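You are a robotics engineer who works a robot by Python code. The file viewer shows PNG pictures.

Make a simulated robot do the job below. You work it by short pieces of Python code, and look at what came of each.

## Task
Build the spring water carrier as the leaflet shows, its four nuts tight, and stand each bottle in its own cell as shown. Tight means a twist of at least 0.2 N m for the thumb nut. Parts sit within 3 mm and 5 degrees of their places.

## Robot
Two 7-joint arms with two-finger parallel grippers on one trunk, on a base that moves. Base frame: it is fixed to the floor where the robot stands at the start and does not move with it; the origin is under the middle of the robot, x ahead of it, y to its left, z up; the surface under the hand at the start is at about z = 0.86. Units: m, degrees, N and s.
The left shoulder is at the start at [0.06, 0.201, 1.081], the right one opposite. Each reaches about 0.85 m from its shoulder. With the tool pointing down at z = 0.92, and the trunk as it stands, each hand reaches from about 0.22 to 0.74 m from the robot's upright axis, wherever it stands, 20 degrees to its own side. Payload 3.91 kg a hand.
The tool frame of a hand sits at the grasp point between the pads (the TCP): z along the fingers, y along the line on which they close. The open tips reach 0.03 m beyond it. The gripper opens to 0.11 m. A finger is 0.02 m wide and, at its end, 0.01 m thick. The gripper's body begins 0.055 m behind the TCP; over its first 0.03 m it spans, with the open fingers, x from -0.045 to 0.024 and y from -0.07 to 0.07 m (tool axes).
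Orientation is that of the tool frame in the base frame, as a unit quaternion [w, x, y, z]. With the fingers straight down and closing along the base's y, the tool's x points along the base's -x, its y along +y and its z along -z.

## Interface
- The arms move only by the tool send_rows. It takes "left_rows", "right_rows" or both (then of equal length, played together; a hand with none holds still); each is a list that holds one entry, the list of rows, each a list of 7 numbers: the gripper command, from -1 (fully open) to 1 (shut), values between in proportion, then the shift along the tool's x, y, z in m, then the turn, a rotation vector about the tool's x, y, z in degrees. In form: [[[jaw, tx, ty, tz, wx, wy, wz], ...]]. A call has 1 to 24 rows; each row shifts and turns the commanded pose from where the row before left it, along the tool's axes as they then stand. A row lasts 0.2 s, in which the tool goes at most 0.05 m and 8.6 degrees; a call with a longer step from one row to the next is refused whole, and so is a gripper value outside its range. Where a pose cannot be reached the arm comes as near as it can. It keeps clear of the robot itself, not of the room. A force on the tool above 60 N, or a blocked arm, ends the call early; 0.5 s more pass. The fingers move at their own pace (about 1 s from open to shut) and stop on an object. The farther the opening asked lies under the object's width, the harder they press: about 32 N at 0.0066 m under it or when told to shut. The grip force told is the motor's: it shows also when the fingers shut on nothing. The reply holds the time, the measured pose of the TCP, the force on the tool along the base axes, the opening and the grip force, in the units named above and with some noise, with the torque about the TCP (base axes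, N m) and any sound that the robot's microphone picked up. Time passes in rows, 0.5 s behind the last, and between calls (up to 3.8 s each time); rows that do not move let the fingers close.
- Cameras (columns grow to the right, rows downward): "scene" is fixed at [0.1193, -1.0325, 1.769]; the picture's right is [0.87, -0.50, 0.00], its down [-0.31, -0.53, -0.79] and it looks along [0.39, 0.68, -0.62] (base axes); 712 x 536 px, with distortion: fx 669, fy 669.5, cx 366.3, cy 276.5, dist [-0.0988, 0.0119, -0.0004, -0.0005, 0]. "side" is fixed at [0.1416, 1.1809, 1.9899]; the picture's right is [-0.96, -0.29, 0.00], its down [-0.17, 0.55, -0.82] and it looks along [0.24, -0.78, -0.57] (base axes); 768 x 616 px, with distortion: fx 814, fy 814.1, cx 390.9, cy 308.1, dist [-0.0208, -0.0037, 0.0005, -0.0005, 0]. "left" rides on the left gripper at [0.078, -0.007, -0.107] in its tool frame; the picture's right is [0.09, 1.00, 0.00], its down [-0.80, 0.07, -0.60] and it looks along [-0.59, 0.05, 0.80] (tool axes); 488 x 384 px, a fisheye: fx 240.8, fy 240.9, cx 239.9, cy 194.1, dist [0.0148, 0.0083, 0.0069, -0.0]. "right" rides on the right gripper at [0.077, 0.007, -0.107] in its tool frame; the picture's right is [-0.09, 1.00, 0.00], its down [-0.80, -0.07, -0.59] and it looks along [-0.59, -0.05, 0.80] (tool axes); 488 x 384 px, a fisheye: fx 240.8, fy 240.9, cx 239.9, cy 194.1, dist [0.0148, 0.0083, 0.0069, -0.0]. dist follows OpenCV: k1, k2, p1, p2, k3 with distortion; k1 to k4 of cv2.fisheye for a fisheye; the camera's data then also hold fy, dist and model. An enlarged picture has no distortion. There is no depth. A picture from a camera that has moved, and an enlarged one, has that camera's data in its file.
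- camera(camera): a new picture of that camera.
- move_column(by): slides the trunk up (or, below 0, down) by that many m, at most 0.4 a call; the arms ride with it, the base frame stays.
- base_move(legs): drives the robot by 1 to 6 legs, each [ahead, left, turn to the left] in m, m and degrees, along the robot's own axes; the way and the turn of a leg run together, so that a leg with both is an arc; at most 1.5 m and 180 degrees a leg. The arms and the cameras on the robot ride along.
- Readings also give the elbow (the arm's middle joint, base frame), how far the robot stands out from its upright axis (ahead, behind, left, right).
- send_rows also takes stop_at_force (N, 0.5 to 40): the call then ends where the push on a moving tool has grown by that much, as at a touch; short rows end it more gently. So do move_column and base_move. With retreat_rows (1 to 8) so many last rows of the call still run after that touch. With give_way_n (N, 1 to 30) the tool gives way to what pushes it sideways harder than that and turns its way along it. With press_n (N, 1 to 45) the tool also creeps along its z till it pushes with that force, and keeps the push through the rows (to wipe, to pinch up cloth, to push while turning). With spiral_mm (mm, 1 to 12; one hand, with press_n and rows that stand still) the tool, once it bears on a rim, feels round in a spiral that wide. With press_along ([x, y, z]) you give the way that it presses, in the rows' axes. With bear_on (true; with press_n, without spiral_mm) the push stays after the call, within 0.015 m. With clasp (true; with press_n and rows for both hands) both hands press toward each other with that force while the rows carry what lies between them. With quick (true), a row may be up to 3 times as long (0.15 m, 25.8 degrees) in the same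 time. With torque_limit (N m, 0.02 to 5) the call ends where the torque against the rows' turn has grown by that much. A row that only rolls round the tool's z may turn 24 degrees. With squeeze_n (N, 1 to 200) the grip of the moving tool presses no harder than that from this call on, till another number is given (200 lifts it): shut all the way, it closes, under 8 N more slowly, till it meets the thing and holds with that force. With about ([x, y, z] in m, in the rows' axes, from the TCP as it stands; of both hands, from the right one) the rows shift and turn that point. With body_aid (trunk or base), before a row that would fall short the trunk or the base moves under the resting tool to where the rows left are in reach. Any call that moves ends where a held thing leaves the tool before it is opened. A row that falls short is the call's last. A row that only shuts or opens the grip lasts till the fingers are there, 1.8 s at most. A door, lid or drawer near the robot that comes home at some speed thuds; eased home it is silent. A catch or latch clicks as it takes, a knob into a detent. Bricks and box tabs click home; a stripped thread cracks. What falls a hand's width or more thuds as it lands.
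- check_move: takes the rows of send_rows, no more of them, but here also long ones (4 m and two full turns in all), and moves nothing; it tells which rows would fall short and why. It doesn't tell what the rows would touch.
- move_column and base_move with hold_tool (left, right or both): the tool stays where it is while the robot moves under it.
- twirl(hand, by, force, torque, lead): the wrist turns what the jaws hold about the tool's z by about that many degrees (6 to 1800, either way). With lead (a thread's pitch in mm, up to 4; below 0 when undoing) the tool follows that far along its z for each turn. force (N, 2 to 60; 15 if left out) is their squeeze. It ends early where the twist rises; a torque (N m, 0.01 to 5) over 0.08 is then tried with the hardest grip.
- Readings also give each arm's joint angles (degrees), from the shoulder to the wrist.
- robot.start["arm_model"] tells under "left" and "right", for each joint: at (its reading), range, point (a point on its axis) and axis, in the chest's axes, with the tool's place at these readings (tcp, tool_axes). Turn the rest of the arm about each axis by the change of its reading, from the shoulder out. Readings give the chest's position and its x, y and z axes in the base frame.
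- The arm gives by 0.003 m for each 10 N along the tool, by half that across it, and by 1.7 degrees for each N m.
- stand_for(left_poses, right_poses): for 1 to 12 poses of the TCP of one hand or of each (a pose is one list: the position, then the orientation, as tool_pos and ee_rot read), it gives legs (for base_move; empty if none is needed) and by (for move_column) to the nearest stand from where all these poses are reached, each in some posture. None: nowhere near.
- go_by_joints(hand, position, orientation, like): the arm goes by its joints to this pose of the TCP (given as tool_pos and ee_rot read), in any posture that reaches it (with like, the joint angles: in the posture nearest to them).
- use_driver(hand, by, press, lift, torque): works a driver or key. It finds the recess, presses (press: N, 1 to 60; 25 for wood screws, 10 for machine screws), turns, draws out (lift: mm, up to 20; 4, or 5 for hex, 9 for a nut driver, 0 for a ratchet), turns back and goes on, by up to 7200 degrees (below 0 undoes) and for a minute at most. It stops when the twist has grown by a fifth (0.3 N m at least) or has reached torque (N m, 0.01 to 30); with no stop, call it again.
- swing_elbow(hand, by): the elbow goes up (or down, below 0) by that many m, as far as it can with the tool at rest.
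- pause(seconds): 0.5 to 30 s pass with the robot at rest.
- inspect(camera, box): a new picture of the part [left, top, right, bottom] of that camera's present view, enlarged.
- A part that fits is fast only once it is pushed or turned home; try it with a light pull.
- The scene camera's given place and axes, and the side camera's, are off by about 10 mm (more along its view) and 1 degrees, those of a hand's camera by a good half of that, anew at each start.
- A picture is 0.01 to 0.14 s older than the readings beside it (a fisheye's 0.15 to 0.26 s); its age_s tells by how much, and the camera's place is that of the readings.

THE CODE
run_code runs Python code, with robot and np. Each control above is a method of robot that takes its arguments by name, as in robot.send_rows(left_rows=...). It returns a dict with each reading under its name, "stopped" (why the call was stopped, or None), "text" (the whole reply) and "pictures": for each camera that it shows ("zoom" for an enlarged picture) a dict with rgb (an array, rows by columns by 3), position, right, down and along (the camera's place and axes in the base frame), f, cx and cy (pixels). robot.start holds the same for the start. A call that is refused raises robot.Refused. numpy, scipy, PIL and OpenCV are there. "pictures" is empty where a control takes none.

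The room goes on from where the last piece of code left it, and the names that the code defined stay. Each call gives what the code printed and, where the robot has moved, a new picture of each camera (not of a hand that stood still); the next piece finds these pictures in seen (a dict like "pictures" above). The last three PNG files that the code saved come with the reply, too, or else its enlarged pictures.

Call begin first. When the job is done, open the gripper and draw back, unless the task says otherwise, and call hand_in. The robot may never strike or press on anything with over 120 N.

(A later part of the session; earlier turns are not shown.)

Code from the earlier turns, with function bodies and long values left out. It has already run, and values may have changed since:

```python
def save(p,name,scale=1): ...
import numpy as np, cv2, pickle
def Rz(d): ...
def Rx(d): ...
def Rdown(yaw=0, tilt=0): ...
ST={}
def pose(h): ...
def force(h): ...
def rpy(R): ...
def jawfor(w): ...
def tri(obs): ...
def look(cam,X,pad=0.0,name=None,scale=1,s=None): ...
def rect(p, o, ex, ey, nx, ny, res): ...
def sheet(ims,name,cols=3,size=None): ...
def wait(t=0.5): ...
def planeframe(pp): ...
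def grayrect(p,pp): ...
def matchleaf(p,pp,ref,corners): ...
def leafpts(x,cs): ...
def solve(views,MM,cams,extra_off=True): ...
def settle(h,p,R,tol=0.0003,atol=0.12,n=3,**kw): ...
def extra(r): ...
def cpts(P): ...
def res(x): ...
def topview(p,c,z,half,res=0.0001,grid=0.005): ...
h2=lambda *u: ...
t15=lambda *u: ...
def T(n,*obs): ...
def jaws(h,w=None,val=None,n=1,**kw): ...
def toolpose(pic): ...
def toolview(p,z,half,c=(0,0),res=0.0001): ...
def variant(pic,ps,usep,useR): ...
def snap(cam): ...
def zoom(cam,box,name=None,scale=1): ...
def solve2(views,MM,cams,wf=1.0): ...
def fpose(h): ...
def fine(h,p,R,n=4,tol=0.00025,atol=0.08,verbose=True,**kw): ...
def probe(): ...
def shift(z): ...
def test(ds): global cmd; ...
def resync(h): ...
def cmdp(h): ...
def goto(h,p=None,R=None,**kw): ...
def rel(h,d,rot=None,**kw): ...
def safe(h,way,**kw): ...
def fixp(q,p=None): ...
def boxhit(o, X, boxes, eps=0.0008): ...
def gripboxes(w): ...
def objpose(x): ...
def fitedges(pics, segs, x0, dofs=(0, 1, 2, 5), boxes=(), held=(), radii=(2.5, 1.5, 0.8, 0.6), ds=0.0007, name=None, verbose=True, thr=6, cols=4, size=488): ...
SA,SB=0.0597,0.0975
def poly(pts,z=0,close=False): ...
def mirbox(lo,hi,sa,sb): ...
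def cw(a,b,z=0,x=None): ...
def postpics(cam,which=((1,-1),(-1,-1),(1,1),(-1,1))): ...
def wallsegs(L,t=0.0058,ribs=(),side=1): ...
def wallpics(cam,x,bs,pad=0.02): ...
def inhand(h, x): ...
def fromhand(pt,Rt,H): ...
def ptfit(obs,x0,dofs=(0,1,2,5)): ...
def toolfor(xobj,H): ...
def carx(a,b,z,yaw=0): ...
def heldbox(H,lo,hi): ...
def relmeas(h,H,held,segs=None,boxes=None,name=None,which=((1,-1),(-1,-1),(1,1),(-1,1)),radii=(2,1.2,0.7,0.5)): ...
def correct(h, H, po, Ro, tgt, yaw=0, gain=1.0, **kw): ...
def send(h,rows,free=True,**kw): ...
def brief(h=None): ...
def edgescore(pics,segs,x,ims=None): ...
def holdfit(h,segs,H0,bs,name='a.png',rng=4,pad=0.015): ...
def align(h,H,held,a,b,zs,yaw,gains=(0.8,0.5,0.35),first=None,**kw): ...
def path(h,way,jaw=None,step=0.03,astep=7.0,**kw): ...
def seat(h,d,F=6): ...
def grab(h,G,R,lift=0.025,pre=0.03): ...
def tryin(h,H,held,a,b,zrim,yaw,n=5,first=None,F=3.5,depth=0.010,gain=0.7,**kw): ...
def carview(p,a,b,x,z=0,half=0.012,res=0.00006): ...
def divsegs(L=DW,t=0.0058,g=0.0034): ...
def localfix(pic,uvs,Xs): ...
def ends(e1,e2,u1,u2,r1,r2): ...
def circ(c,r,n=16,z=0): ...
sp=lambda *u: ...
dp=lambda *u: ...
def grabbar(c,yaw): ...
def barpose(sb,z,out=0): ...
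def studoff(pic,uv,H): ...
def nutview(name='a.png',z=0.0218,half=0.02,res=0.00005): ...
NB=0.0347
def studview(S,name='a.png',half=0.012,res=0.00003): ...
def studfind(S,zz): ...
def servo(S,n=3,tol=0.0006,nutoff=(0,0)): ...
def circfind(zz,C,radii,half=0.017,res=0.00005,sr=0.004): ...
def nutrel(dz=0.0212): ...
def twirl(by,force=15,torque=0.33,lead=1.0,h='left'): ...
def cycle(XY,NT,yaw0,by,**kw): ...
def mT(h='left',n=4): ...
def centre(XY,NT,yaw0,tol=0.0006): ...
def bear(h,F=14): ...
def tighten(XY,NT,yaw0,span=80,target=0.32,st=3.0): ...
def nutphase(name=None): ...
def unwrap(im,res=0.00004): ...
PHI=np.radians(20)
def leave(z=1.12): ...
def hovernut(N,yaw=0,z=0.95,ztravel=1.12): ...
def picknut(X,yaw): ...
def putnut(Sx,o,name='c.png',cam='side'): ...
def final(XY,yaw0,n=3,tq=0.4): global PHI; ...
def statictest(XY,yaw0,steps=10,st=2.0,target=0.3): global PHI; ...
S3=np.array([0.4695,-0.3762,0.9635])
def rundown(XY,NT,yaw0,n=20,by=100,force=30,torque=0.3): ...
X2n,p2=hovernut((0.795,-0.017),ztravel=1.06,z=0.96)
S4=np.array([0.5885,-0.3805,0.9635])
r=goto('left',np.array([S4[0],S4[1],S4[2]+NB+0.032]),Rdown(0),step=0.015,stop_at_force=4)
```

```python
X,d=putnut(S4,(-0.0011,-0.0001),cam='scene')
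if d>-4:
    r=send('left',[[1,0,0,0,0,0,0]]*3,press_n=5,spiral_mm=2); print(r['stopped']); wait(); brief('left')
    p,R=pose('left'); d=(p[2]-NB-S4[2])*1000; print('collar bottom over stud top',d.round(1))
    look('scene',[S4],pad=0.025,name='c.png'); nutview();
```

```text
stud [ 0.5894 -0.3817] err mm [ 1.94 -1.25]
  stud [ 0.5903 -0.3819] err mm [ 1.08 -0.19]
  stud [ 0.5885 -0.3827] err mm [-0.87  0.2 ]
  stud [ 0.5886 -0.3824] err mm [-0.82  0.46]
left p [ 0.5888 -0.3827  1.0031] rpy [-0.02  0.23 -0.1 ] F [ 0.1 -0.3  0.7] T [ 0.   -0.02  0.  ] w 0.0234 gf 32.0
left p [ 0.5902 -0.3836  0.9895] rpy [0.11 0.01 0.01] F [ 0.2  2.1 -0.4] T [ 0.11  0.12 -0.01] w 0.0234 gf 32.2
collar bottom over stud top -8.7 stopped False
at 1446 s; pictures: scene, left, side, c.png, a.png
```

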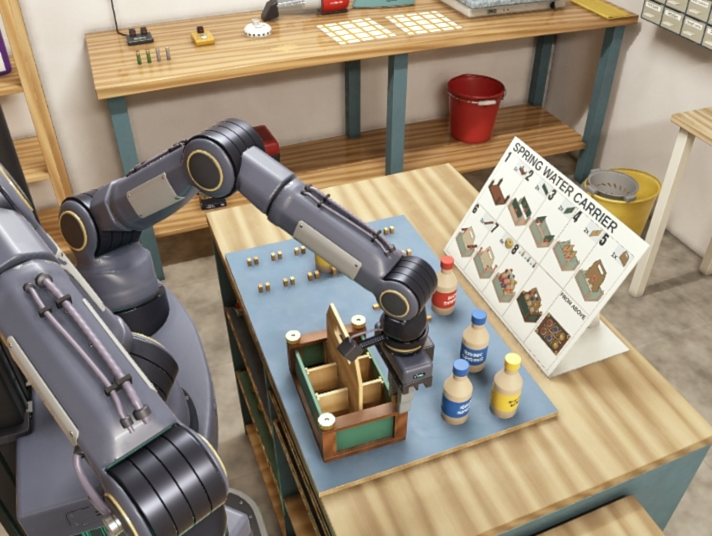

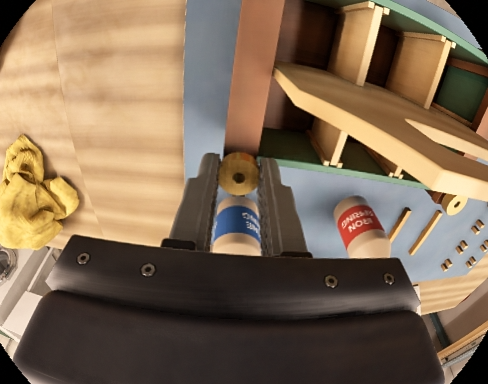

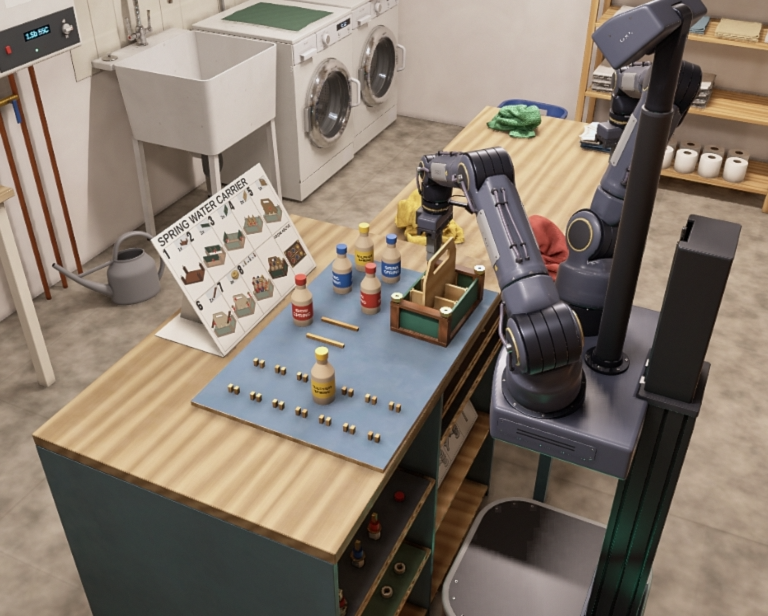

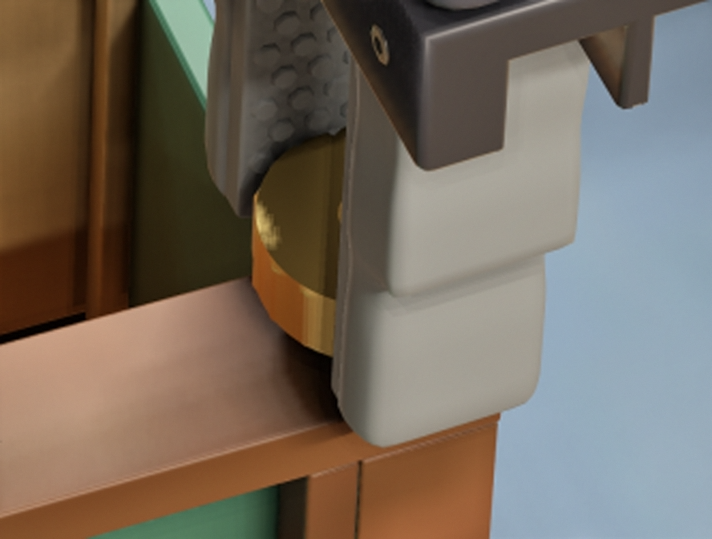

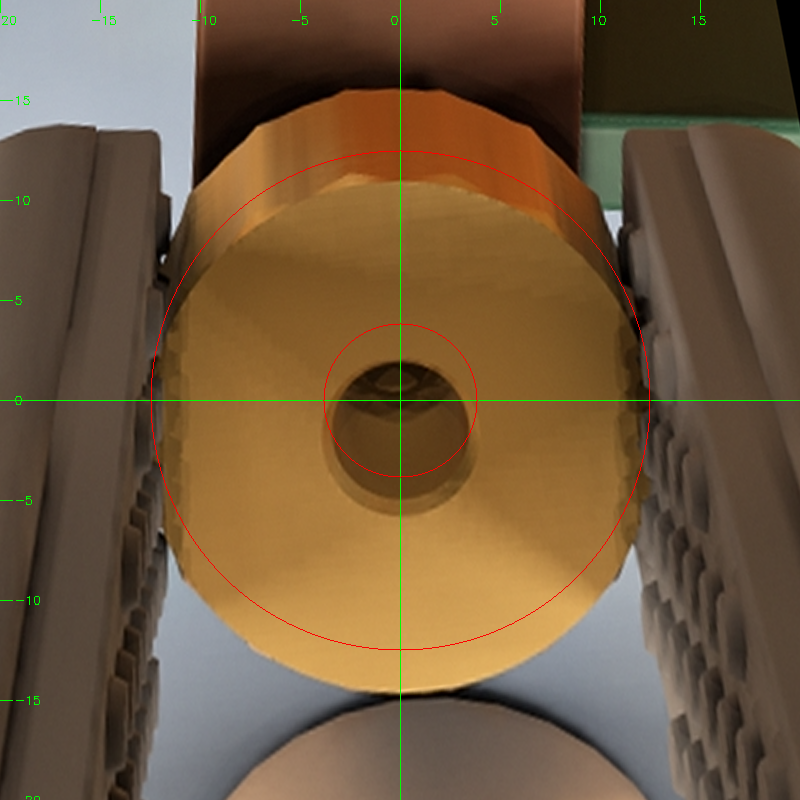

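```python
r=send('left',[[1,0,0,0,0,0,0]]*3,press_n=2.5); brief('left')
r=send('left',[[1,0,0,0.00002,0,0,8]]*10,free=False,stop_at_force=8); brief('left'); print(r['stopped'])
if not r['stopped']:
    jaws('left',0.039); wait()
    XY,NT,r=rundown((0.5895,-0.3825),0.9697,20,n=19,torque=0.1)
    print(XY,NT); nutview(); look('scene',[S4],pad=0.025,name='c.png');
```

```text
left p [ 0.5902 -0.3836  0.9895] rpy [0.11 0.01 0.01] F [0.2 2.8 2.2] T [0.06 0.13 0.01] w 0.0234 gf 32.1
left p [ 0.5904 -0.3833  0.9892] rpy [  0.     0.16 -80.12] F [0.5 2.2 3. ] T [-0.06 -0.03  0.02] w 0.0234 gf 32.1
None
  nut [ 0.5901 -0.3823  0.9699] rel mm [-0.55 -0.45  0.  ]  twirl: fingers rolled: 100.0 | strokes: 2 stopped None p [ 0.589  -0.3823  0.9911] yaw -80.2 t 1460.4
  nut [ 0.5908 -0.3815  0.9683] rel mm [0.45 0.1  0.  ]  twirl: fingers rolled: 100.0 | strokes: 2 stopped None p [ 0.5908 -0.3813  0.9895] yaw -79.9 t 1469.5
  nut [ 0.5901 -0.3821  0.9706] rel mm [-0.1  0.3  0. ]  twirl: fingers rolled: 100.0 | strokes: 2 stopped None p [ 0.5902 -0.3819  0.9913] yaw -79.9 t 1478.7
  nut [ 0.5896 -0.382   0.9682] rel mm [0.4  0.45 0.  ]  twirl: fingers rolled: 100.0 | strokes: 2 stopped None p [ 0.5898 -0.3812  0.9895] yaw -80.4 t 1487.9
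  nut [ 0.5909 -0.3827  0.9679] rel mm [0.55 0.35 0.  ]  twirl: fingers rolled: 100.0 | strokes: 2 stopped None p [ 0.5901 -0.3829  0.9886] yaw -79.9 t 1497.3
  nut [ 0.5896 -0.3817  0.9691] rel mm [0.1  0.25 0.  ]  twirl: fingers rolled: 100.0 | strokes: 2 stopped None p [ 0.5895 -0.383   0.99  ] yaw -80.0 t 1506.1
  nut [ 0.5901 -0.3825  0.967 ] rel mm [ 0.  -0.2  0. ]  twirl: fingers rolled: 100.0 | strokes: 2 stopped None p [ 0.5895 -0.3817  0.9878] yaw -80.2 t 1515.5
  nut [ 0.5889 -0.3825  0.9687] rel mm [-1.7  1.2  0. ]  twirl: fingers rolled: 100.0 | strokes: 2 stopped None p [ 0.5905 -0.3804  0.9896] yaw -80.4 t 1525.0
  nut [ 0.5899 -0.3818  0.9678] rel mm [0.25 0.2  0.  ]  twirl: fingers rolled: 100.0 | strokes: 2 stopped None p [ 0.5893 -0.3819  0.9892] yaw -80.0 t 1534.6
  nut [ 0.5898 -0.3818  0.9674] rel mm [0.5  0.05 0.  ]  twirl: fingers rolled: 100.0 | strokes: 2 stopped None p [ 0.5907 -0.3825  0.9875] yaw -80.2 t 1543.6
  nut [ 0.5901 -0.3825  0.9676] rel mm [ 0.25 -0.85  0.  ]  twirl: fingers rolled: 100.0 | strokes: 2 stopped None p [ 0.5903 -0.3822  0.9878] yaw -80.0 t 1553.3
  nut [ 0.5891 -0.3824  0.968 ] rel mm [-0.6  0.1  0. ]  twirl: fingers rolled: 100.0 | strokes: 2 stopped None p [ 0.5903 -0.3822  0.988 ] yaw -80.0 t 1562.2
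  nut [ 0.5904 -0.3823  0.9656] rel mm [1.1  0.35 0.  ]  twirl: fingers rolled: 100.0 | strokes: 2 stopped None p [ 0.5901 -0.3834  0.987 ] yaw -79.9 t 1572.2
  nut [ 0.5899 -0.3828  0.9666] rel mm [-0.3 -1.3  0. ]  twirl: fingers rolled: 100.0 | strokes: 2 stopped None p [ 0.589  -0.3817  0.9858] yaw -80.1 t 1581.8
  nut [ 0.5898 -0.3826  0.9672] rel mm [-0.8 -0.3  0. ]  twirl: fingers rolled: 100.0 | strokes: 2 stopped None p [ 0.5909 -0.3817  0.9888] yaw -80.2 t 1592.6
  nut [ 0.5904 -0.3829  0.9652] rel mm [1.6 0.4 0. ]  twirl: fingers rolled: 11.0 | strokes: 2 | stopped: the twist at the wrist rose to the torque asked for stopped the twist at the wrist rose to the torque asked for p [ 0.59   -0.3826  0.9853] yaw 8.3 t 1606.1
[ 0.5901 -0.3827] 0.9655027777777772
at 1606 s; pictures: scene, left, side, a.png, c.png
```

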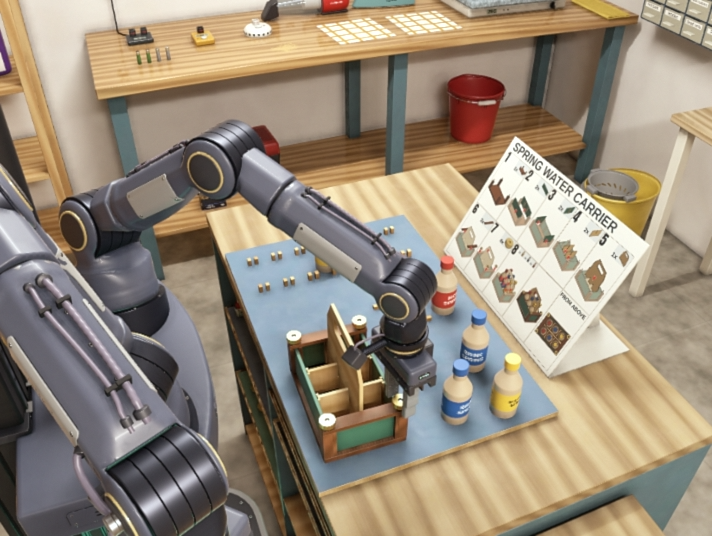

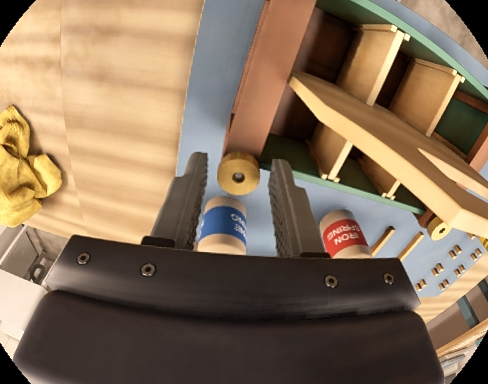

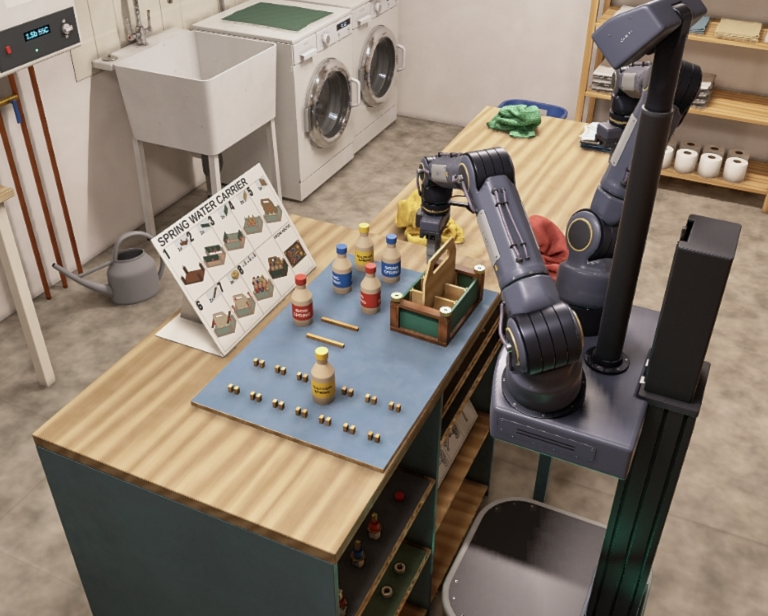

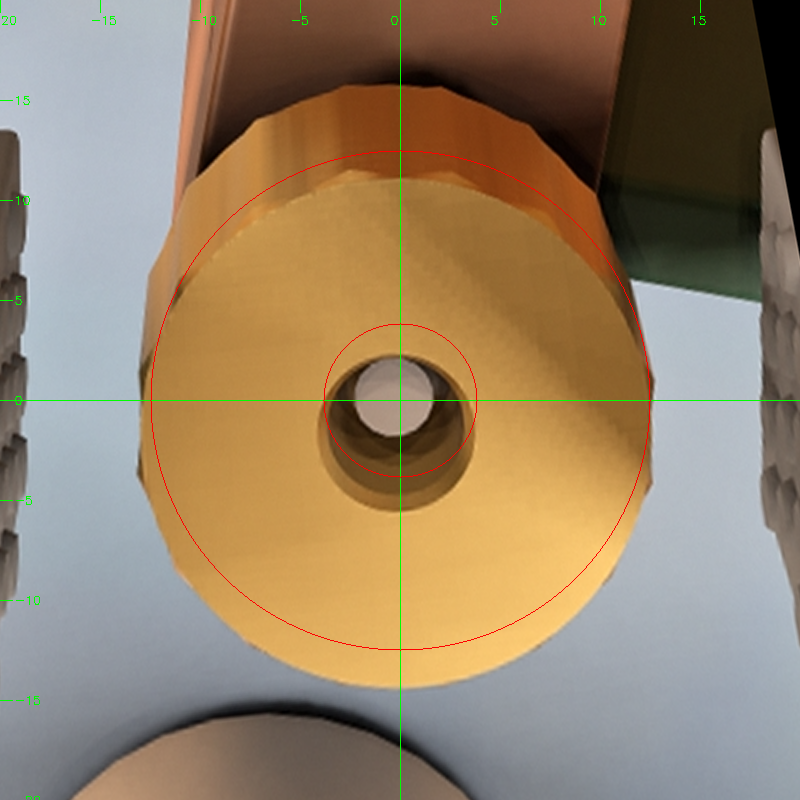

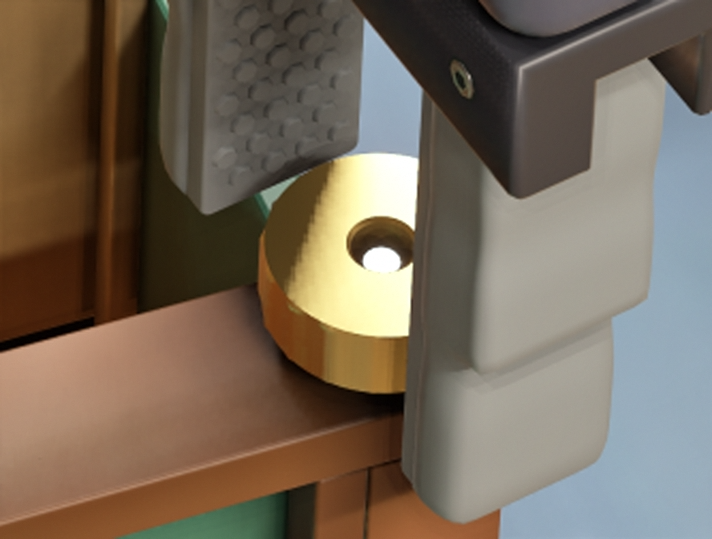

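```python
leave(1.125)
NZ=0.0215
def carfit(pts):
    A=np.array([k for k,v in pts]); B=np.array([v[:2] for k,v in pts]); a=A-A.mean(0); b=B-B.mean(0)
    th=np.arctan2((a[:,0]*b[:,1]-a[:,1]*b[:,0]).sum(),(a*b).sum()); Rm=Rz(np.degrees(th))[:2,:2]; c=B.mean(0)-Rm@A.mean(0)
    print('car',c.round(4),np.degrees(th).round(2),'res',((B-(A@Rm.T+c))*1000).round(1).tolist()); return np.array([c[0],c[1],0.9443,0,0,np.degrees(th)])
def nutsseen(cam,which,name='a.png'):
    pts=[];ims=[]
    for a,b in which:
        C=cw(a,b,NZ); zz=look(cam,[C],pad=0.025); X=circfind(zz,C,[0.00388,0.0125],half=0.022,sr=0.007); pts.append(((a,b),X))
        im=topview(zz,X,X[2],0.016,res=0.00008,grid=0).copy(); cv2.circle(im,(200,200),156,(255,0,0),1); ims.append(im)
    if name: sheet(ims,name,4,400)
    return pts
ALL=[(SA,SB),(-SA,SB),(SA,-SB),(-SA,-SB)]
safe('left',[(np.array([0.60,-0.28,1.125]),Rdown(0))],jaw=-1,step=0.03); wait()
pts=nutsseen('left',ALL); print(pts); CAR=carfit(pts)
```

```text
[((0.0597, 0.0975), array([ 0.5956, -0.1877,  0.9658])), ((-0.0597, 0.0975), array([ 0.4758, -0.1839,  0.9658])), ((0.0597, -0.0975), array([ 0.5896, -0.3835,  0.9658])), ((-0.0597, -0.0975), array([ 0.4697, -0.3798,  0.9658]))]
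car [ 0.5326 -0.2837] -1.78 res [[0.2, 0.4], [-0.2, 0.5], [0.3, -0.5], [-0.3, -0.4]]
at 1611 s; pictures: scene, left, side, a.png
```

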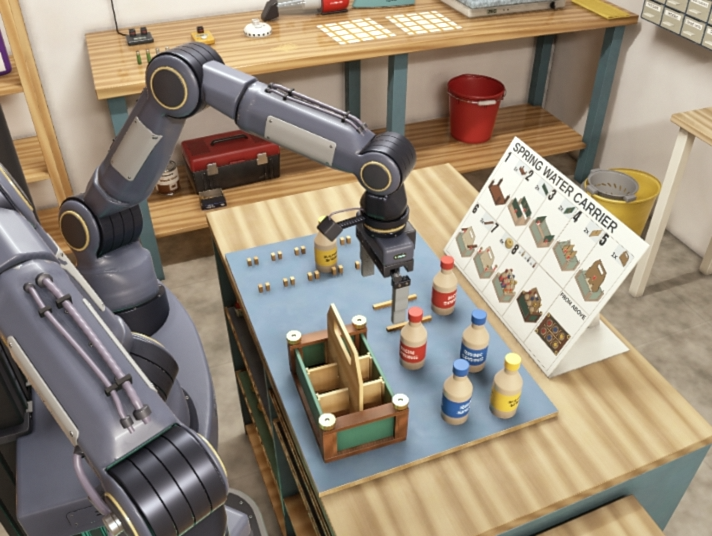

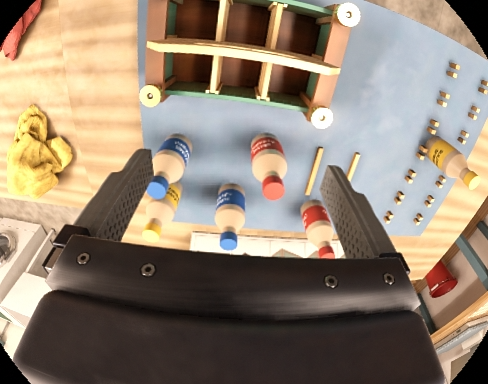

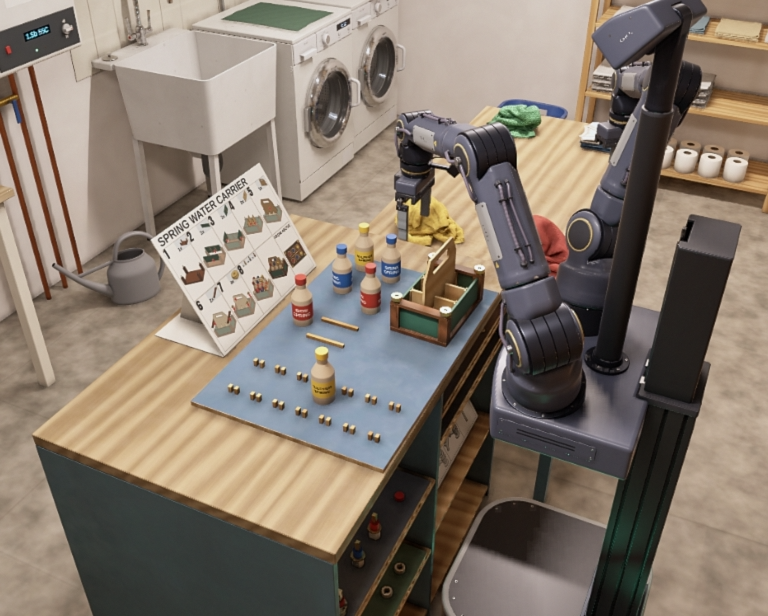

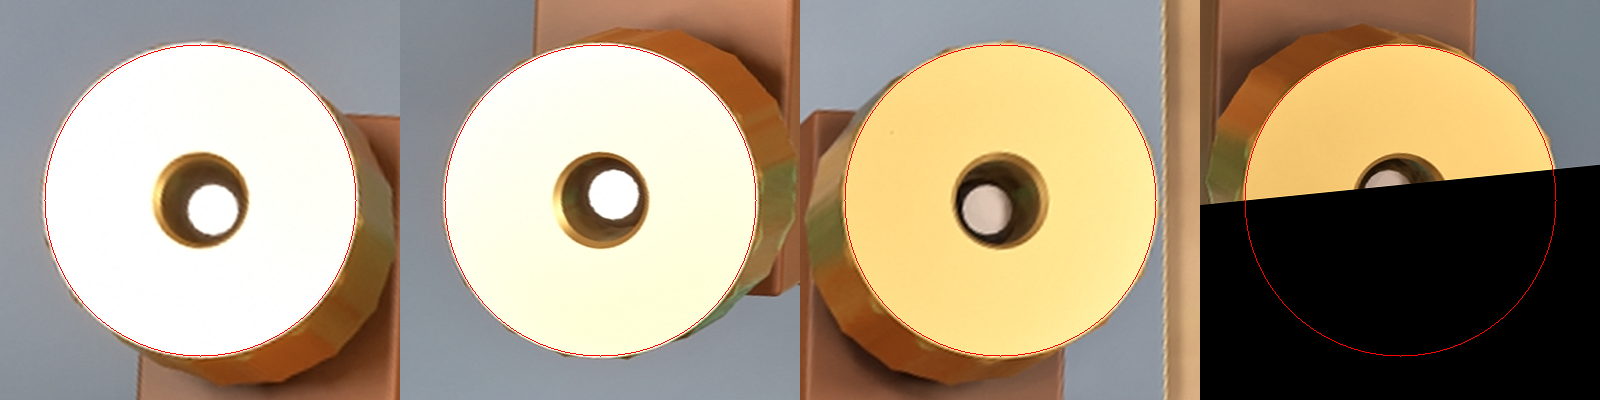

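```python
CAR[1]=-0.2833
RL=Rz(-1.8)@Rx(-25)@Rdown(0); tipL=cw(-0.022,0.0915,0.008+0.0042); PL=tipL-RL[:,2]*0.03; print(PL,RL[:,2])
safe('left',[(np.array([0.56,-0.16,1.125]),Rz(-1)@Rx(-12)@Rdown(0)),(PL+[0,0.03,0.11],RL)],jaw=1,step=0.03)
r=goto('left',PL+[0,0,0.025],RL,step=0.015,stop_at_force=5); brief('left')
if not r['stopped']:
    r=goto('left',PL+[0,0,-0.006],RL,step=0.004,stop_at_force=4); brief('left')
    if r['stopped'] and abs(pose('left')[0][2]-PL[2])<0.003: bear('left')
XR=cw(SA,-SB,NZ); print(XR)
safe('right',[(np.array([0.40,-0.55,1.15]),Rdown(-20)),(np.array([XR[0],XR[1],1.13]),Rdown(15)),(np.array([XR[0],XR[1],1.03]),Rdown(15))],jaw=jawfor(0.04),step=0.03); wait(); brief()
look('right',[XR],pad=0.03,name='a.png',scale=1.5);
```

```text
[ 0.5139 -0.1785  0.9837] [-0.0133 -0.4224 -0.9063]
left p [ 0.5162 -0.1773  1.0081] rpy [-24.83   0.21  -1.76] F [ 0.4 -0.1  0.3] T [-0.01  0.05 -0.05] w 0.0 gf 22.9
  STOPPED stopped in row 8 (left hand): the force on the tool changed by as much as was asked; the c
left p [ 0.5142 -0.1782  0.9828] rpy [-24.81   0.07  -1.85] F [-0.4  0.1  3.2] T [-0.01  0.02 -0.01] w 0.0 gf 23.0
left p [ 0.514  -0.178   0.9827] rpy [-25.24  -0.42  -1.75] F [ 0.6  1.  15.5] T [-0.02  0.04 -0.04] w 0.0 gf 22.9
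[ 0.5893 -0.3826  0.9658]
left p [ 0.514  -0.178   0.9827] rpy [-25.27  -0.08  -1.83] F [-1.1  0.4 14.4] T [-0.08  0.05 -0.02] w 0.0 gf 23.7
right p [ 0.5899 -0.3805  1.0284] rpy [-0.36 -0.21 14.69] F [ 0.6 -0.3  0.2] T [-0.02  0.02  0.03] w 0.04 gf 0.0
at 1627 s; pictures: scene, right, left, side, a.png
```

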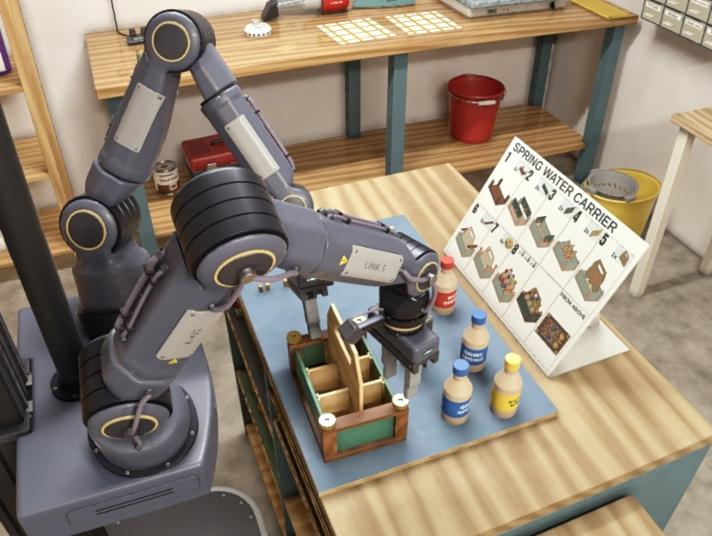

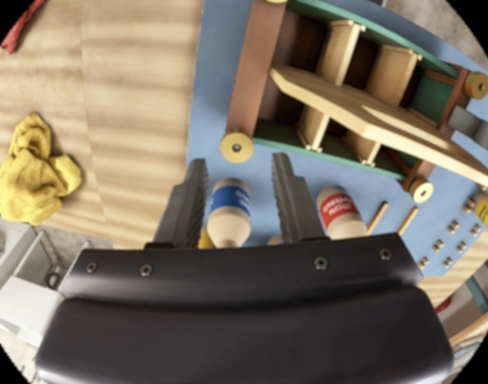

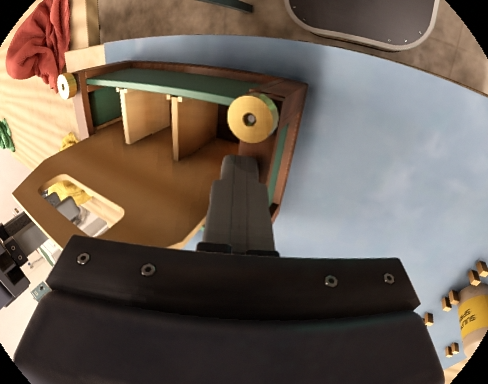

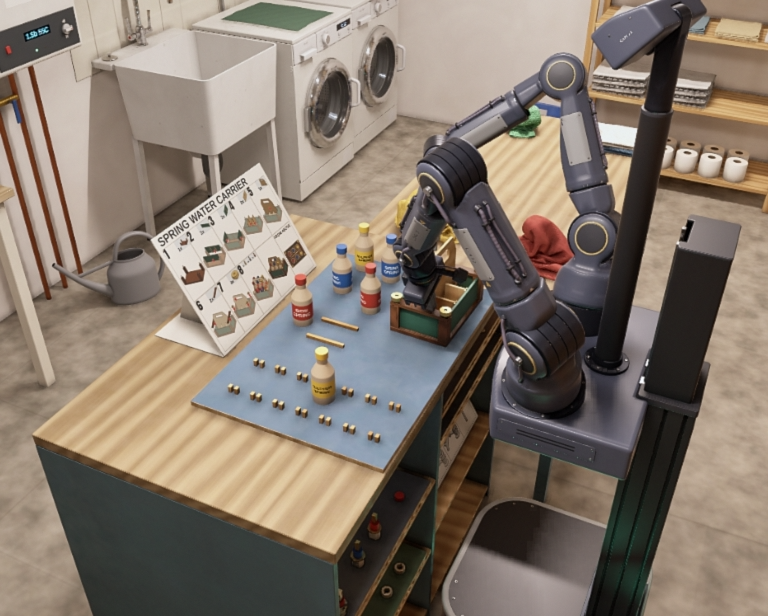

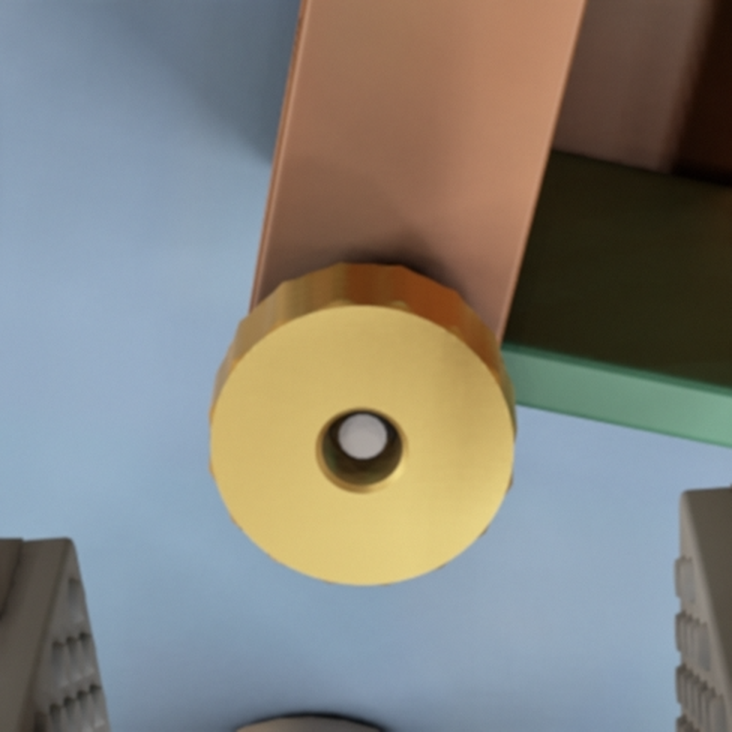

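```python
def seenut(h,dz=0.0208,o=(0,0),sr=0.004):
    s=snap(h); p,R=toolpose(s); q=p+R@np.array([o[0],o[1],dz])
    zz=look(h,[q],pad=0.028); p,R=toolpose(zz); q=p+R@np.array([o[0],o[1],dz])
    X=circfind(zz,q,[0.00388,0.0125],half=0.015+sr,sr=sr); return X,q,p,R,zz
def spin(h,yaw,jaw,**kw):
    p,R=cmdp(h); y=rpy(R)[2]; d=(yaw-y+180)%360-180; n=int(np.ceil(abs(d)/(8 if kw else 22)))
    if n and abs(d)>0.5: return send(h,[[jaw,0,0,0,0,0,-d/n]]*n,**kw)
r=goto('right',np.array([XR[0]+0.0003,XR[1],0.9868]),Rdown(15),step=0.008,stop_at_force=4); wait(); brief('right')
obs=[];ims=[]
if not r['stopped']:
    for y in (15,-15,-45,-75,-30,10):
        r=spin('right',y,jawfor(0.04),stop_at_force=5); wait()
        X,q,p,R,zz=seenut('right',sr=0.01); obs.append((X,p,R)); print(y,X.round(4),p.round(4),(R.T@(X-q)*1000).round(2))
        im=topview(zz,X,X[2],0.016,res=0.00008,grid=0).copy(); cv2.circle(im,(200,200),156,(255,0,0),1); ims.append(im)
    A=[];B=[]
    for X,p,R in obs:
        A+= [[1,0,R[0,0],R[0,1]],[0,1,R[1,0],R[1,1]]]; B+=[X[0],X[1]]
    sol=np.linalg.lstsq(np.array(A),np.array(B),rcond=None)[0]; print(sol, ((np.array(A)@sol-B)*1000).round(2))
    sheet(ims,'a.png',3,400)
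```

```text
right p [ 0.5881 -0.3814  0.9851] rpy [-0.46 -0.09 15.15] F [ 0.2 -0.1 -0.4] T [ 0.01 -0.02  0.02] w 0.04 gf 0.0
15 [ 0.5955 -0.3821  0.9645] [ 0.5884 -0.3813  0.9853] [-6.61 -2.54  0.03]
-15 [ 0.5938 -0.3843  0.9651] [ 0.5887 -0.3816  0.9859] [-5.67 -1.3  -0.01]
-45 [ 0.593  -0.3867  0.9657] [ 0.5892 -0.3836  0.9865] [-4.92  0.44  0.01]
-75 [ 0.5906 -0.3862  0.9658] [ 0.588  -0.3815  0.9866] [-5.13  1.36  0.02]
-30 [ 0.5931 -0.3858  0.9658] [ 0.5887 -0.3826  0.9866] [-5.37 -0.62  0.  ]
10 [ 0.5947 -0.383   0.965 ] [ 0.589  -0.3823  0.9858] [-5.5  -1.66 -0.01]
[ 0.5907 -0.3822 -0.0041 -0.0014] [-0.54 -0.36  0.45 -0.31 -0.41  0.64 -0.25 -0.38  0.49  0.31  0.26  0.1 ]
at 1640 s; pictures: scene, right, side, a.png
```

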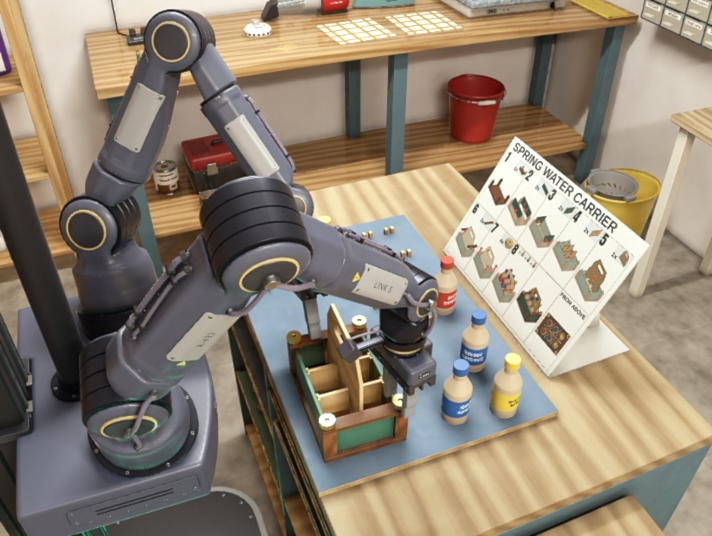

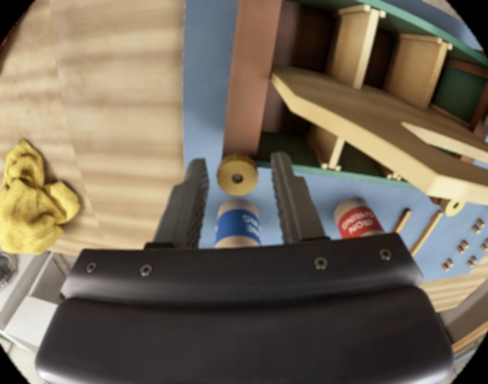

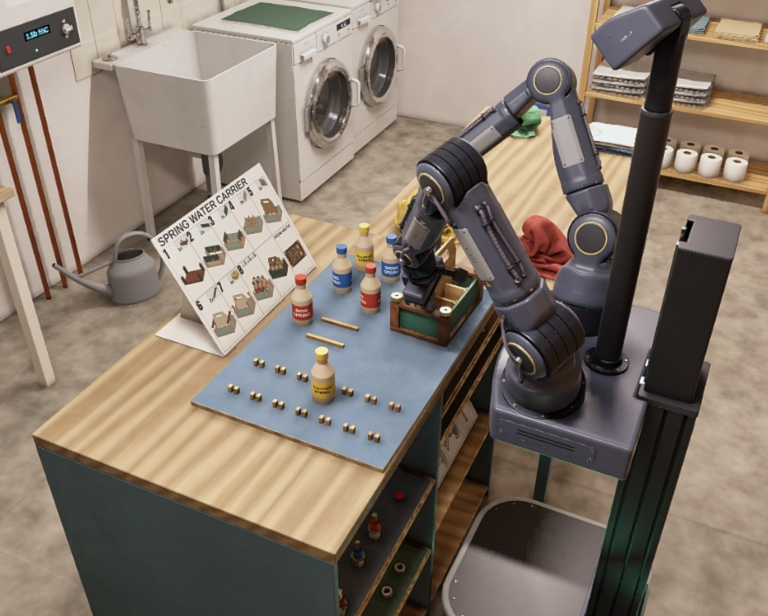

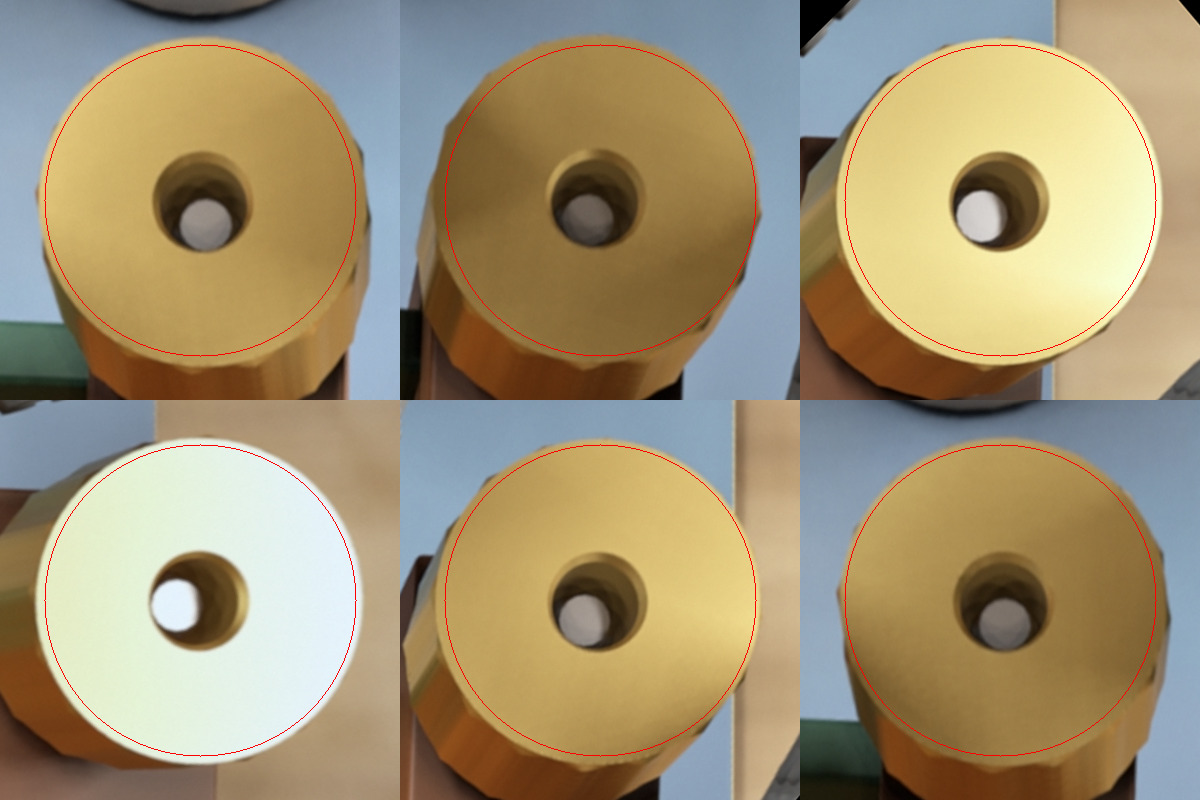

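```python
OFF={'left':(0.0208,(0,0)),'right':(0.0146,(-0.0002,-0.001))}
def centreH(h,XY,NT,yaw0,tol=0.0007):
    spin(h,yaw0,jawfor(0.039))
    goto(h,np.array([XY[0],XY[1],NT+0.0212]),Rdown(yaw0),jaw=jawfor(0.039)); wait()
    for i in range(3):
        X,q,p,R,zz=seenut(h,*OFF[h]); e=X-q; N=p+e; print('  nut',N[:2].round(4),'rel mm',(e[:2]*1000).round(2))
        if np.linalg.norm(e[:2])>0.0038: raise Exception('nut off')
        if np.linalg.norm(e[:2])<tol or i==2: break
        rel(h,(0.8*e[0],0.8*e[1],0),free=False); wait()
    return N[:2],topview(zz,X,X[2],0.016,res=0.00004,grid=0)
def finalH(h,XY,yaw0,tqs=(0.3,0.4,0.4)):
    global PHI
    PHI=np.radians(90-yaw0)
    XY,im=centreH(h,XY,0.9660,yaw0); L=[im]
    for tq in tqs:
        for k in range(3):
            r=twirl(70,force=40,torque=tq,h=h)
            XY,im=centreH(h,XY,0.9660,yaw0); L.append(im)
            if r['stopped']: break
    save(np.vstack([unwrap(i) for i in L]),'a.png'); brief(); return XY
XY4=finalH('right',(0.5905,-0.3823),10,(0.3,0.4))
```

```text
nut [ 0.5901 -0.3821] rel mm [-1.4  -0.45]
  nut [ 0.5897 -0.3826] rel mm [-0.2   0.15]
  twirl: fingers rolled: 70.0 | strokes: 2 stopped None p [ 0.5894 -0.3825  0.9874] yaw -59.7 t 1650.8
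  nut [ 0.5885 -0.3822] rel mm [-0.05  0.25]
  twirl: fingers rolled: 58.0 | strokes: 2 | stopped: the twist at the wrist rose to the torque asked for stopped the twist at the wrist rose to the torque asked for p [ 0.5911 -0.3854  0.9873] yaw -30.3 t 1667.9
  nut [ 0.588  -0.3826] rel mm [ 0.05 -1.2 ]
  nut [ 0.5883 -0.3828] rel mm [-1.  -0.9]
  nut [ 0.5885 -0.3821] rel mm [-0.15  0.1 ]
  twirl: fingers rolled: 70.0 | strokes: 2 stopped None p [ 0.5886 -0.3817  0.9888] yaw -59.9 t 1680.0
  nut [ 0.5884 -0.3825] rel mm [-0.1  -0.75]
  nut [ 0.5886 -0.383 ] rel mm [0.15 0.15]
  twirl: fingers rolled: 22.0 | strokes: 2 | stopped: the twist at the wrist rose to the torque asked for stopped the twist at the wrist rose to the torque asked for p [ 0.5891 -0.3835  0.9887] yaw -22.8 t 1695.6
  nut [ 0.5887 -0.383 ] rel mm [-0.4 -0.5]
left p [ 0.5141 -0.1782  0.9827] rpy [-25.26  -0.19  -1.8 ] F [-0.6  0.  14.5] T [-0.07  0.05 -0.02] w 0.0 gf 23.5
right p [ 0.5887 -0.3826  0.9865] rpy [ 0.    0.23 10.33] F [-1.5 -0.8  0.6] T [0.03 0.03 0.04] w 0.0389 gf 0.0
at 1698 s; pictures: scene, side, a.png
```

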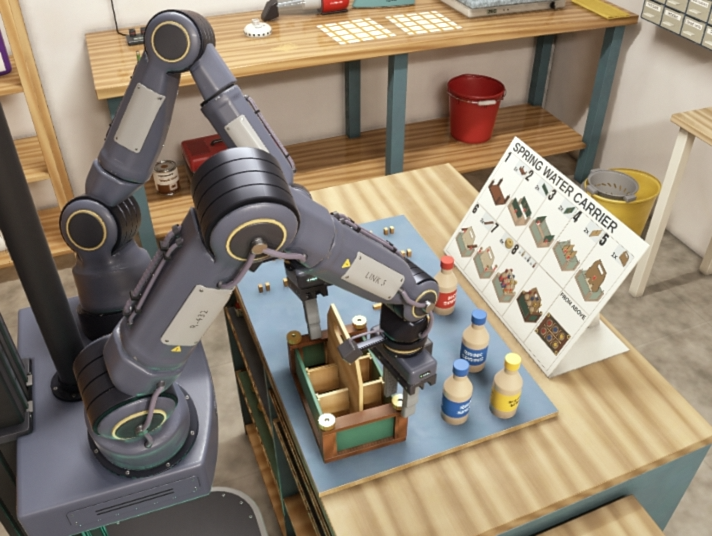

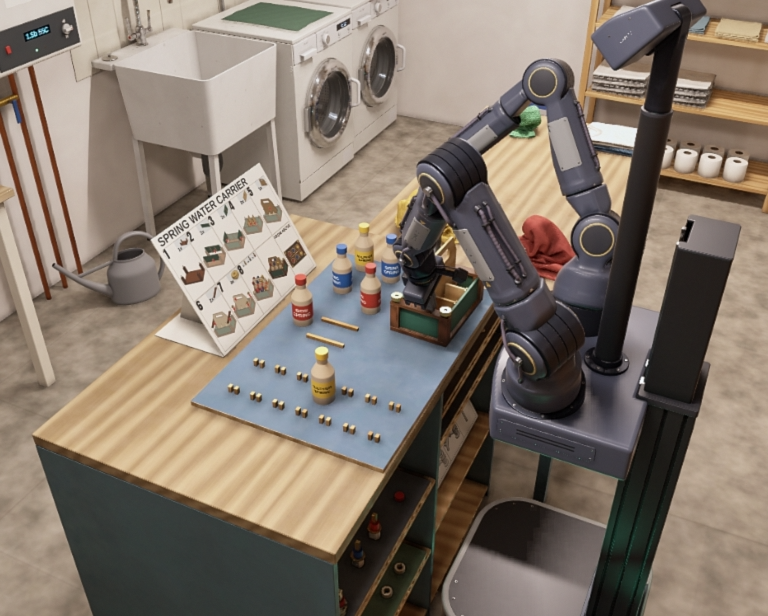

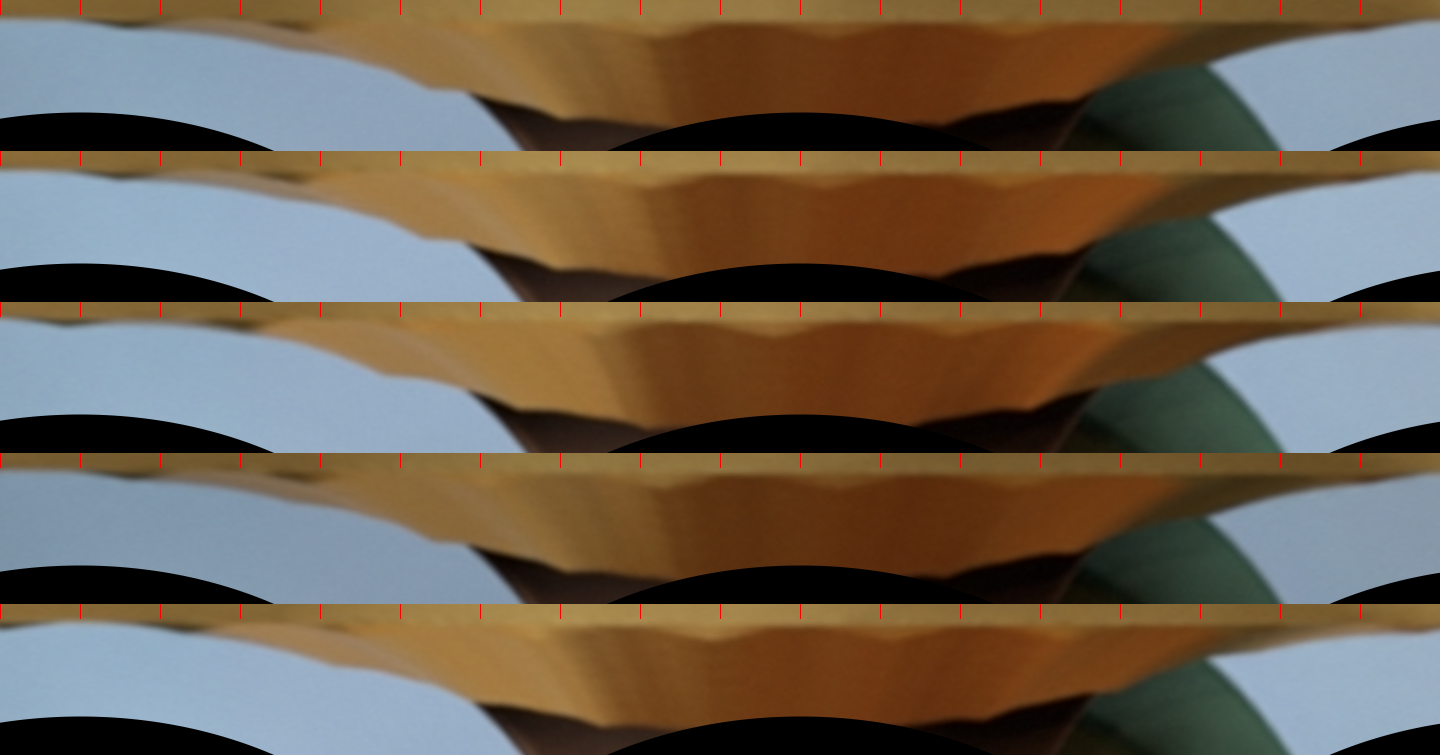

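```python
def proof(h,XY,yaws,steps=4):
    for y in yaws:
        XY,im=centreH(h,XY,0.9660,y)
        send(h,[[1,0,0,0,0,0,0]],squeeze_n=200); wait(); w=ST[h+'_gripper_width']; print('yaw',y,'width',w)
        if w<0.0238:
            for i in range(steps):
                r=send(h,[[1,0,0,0,0,0,1.0]]*2,free=False); print('   Tz',force(h)[1][2],'w',ST[h+'_gripper_width'],'F',force(h)[0].round(1)); wait(0.5)
            jaws(h,0.039); wait(); return XY
        jaws(h,0.039); wait()
    print('no flats found'); return XY
XY4=proof('right',XY4,(-1.5,21,10,-12))
```

```text
nut [ 0.5887 -0.3825] rel mm [-0.05 -0.3 ]
yaw -1.5 width 0.0249
  nut [ 0.5876 -0.3831] rel mm [-0.65 -1.2 ]
  nut [ 0.588  -0.3831] rel mm [-0.3 -0.3]
yaw 21 width 0.0236
  resync [-0.5 -0.7  0.5] [-0.33 -0.08  1.13]
   Tz 0.37 w 0.0236 F [ 2.3 -1.8 -0.3]
   Tz 0.51 w 0.0236 F [ 1.8 -3.4  1.1]
   Tz 0.38 w 0.0237 F [ 0.9 -3.6  0.2]
   Tz 0.43 w 0.0237 F [-0.2 -3.   0.1]
  resync [-0.3  1.1  0.5] [ 0.45  0.1  -1.12]
at 1712 s; pictures: scene, side, 2698_zoom.png, 2708_zoom.png, 2713_zoom.png
```

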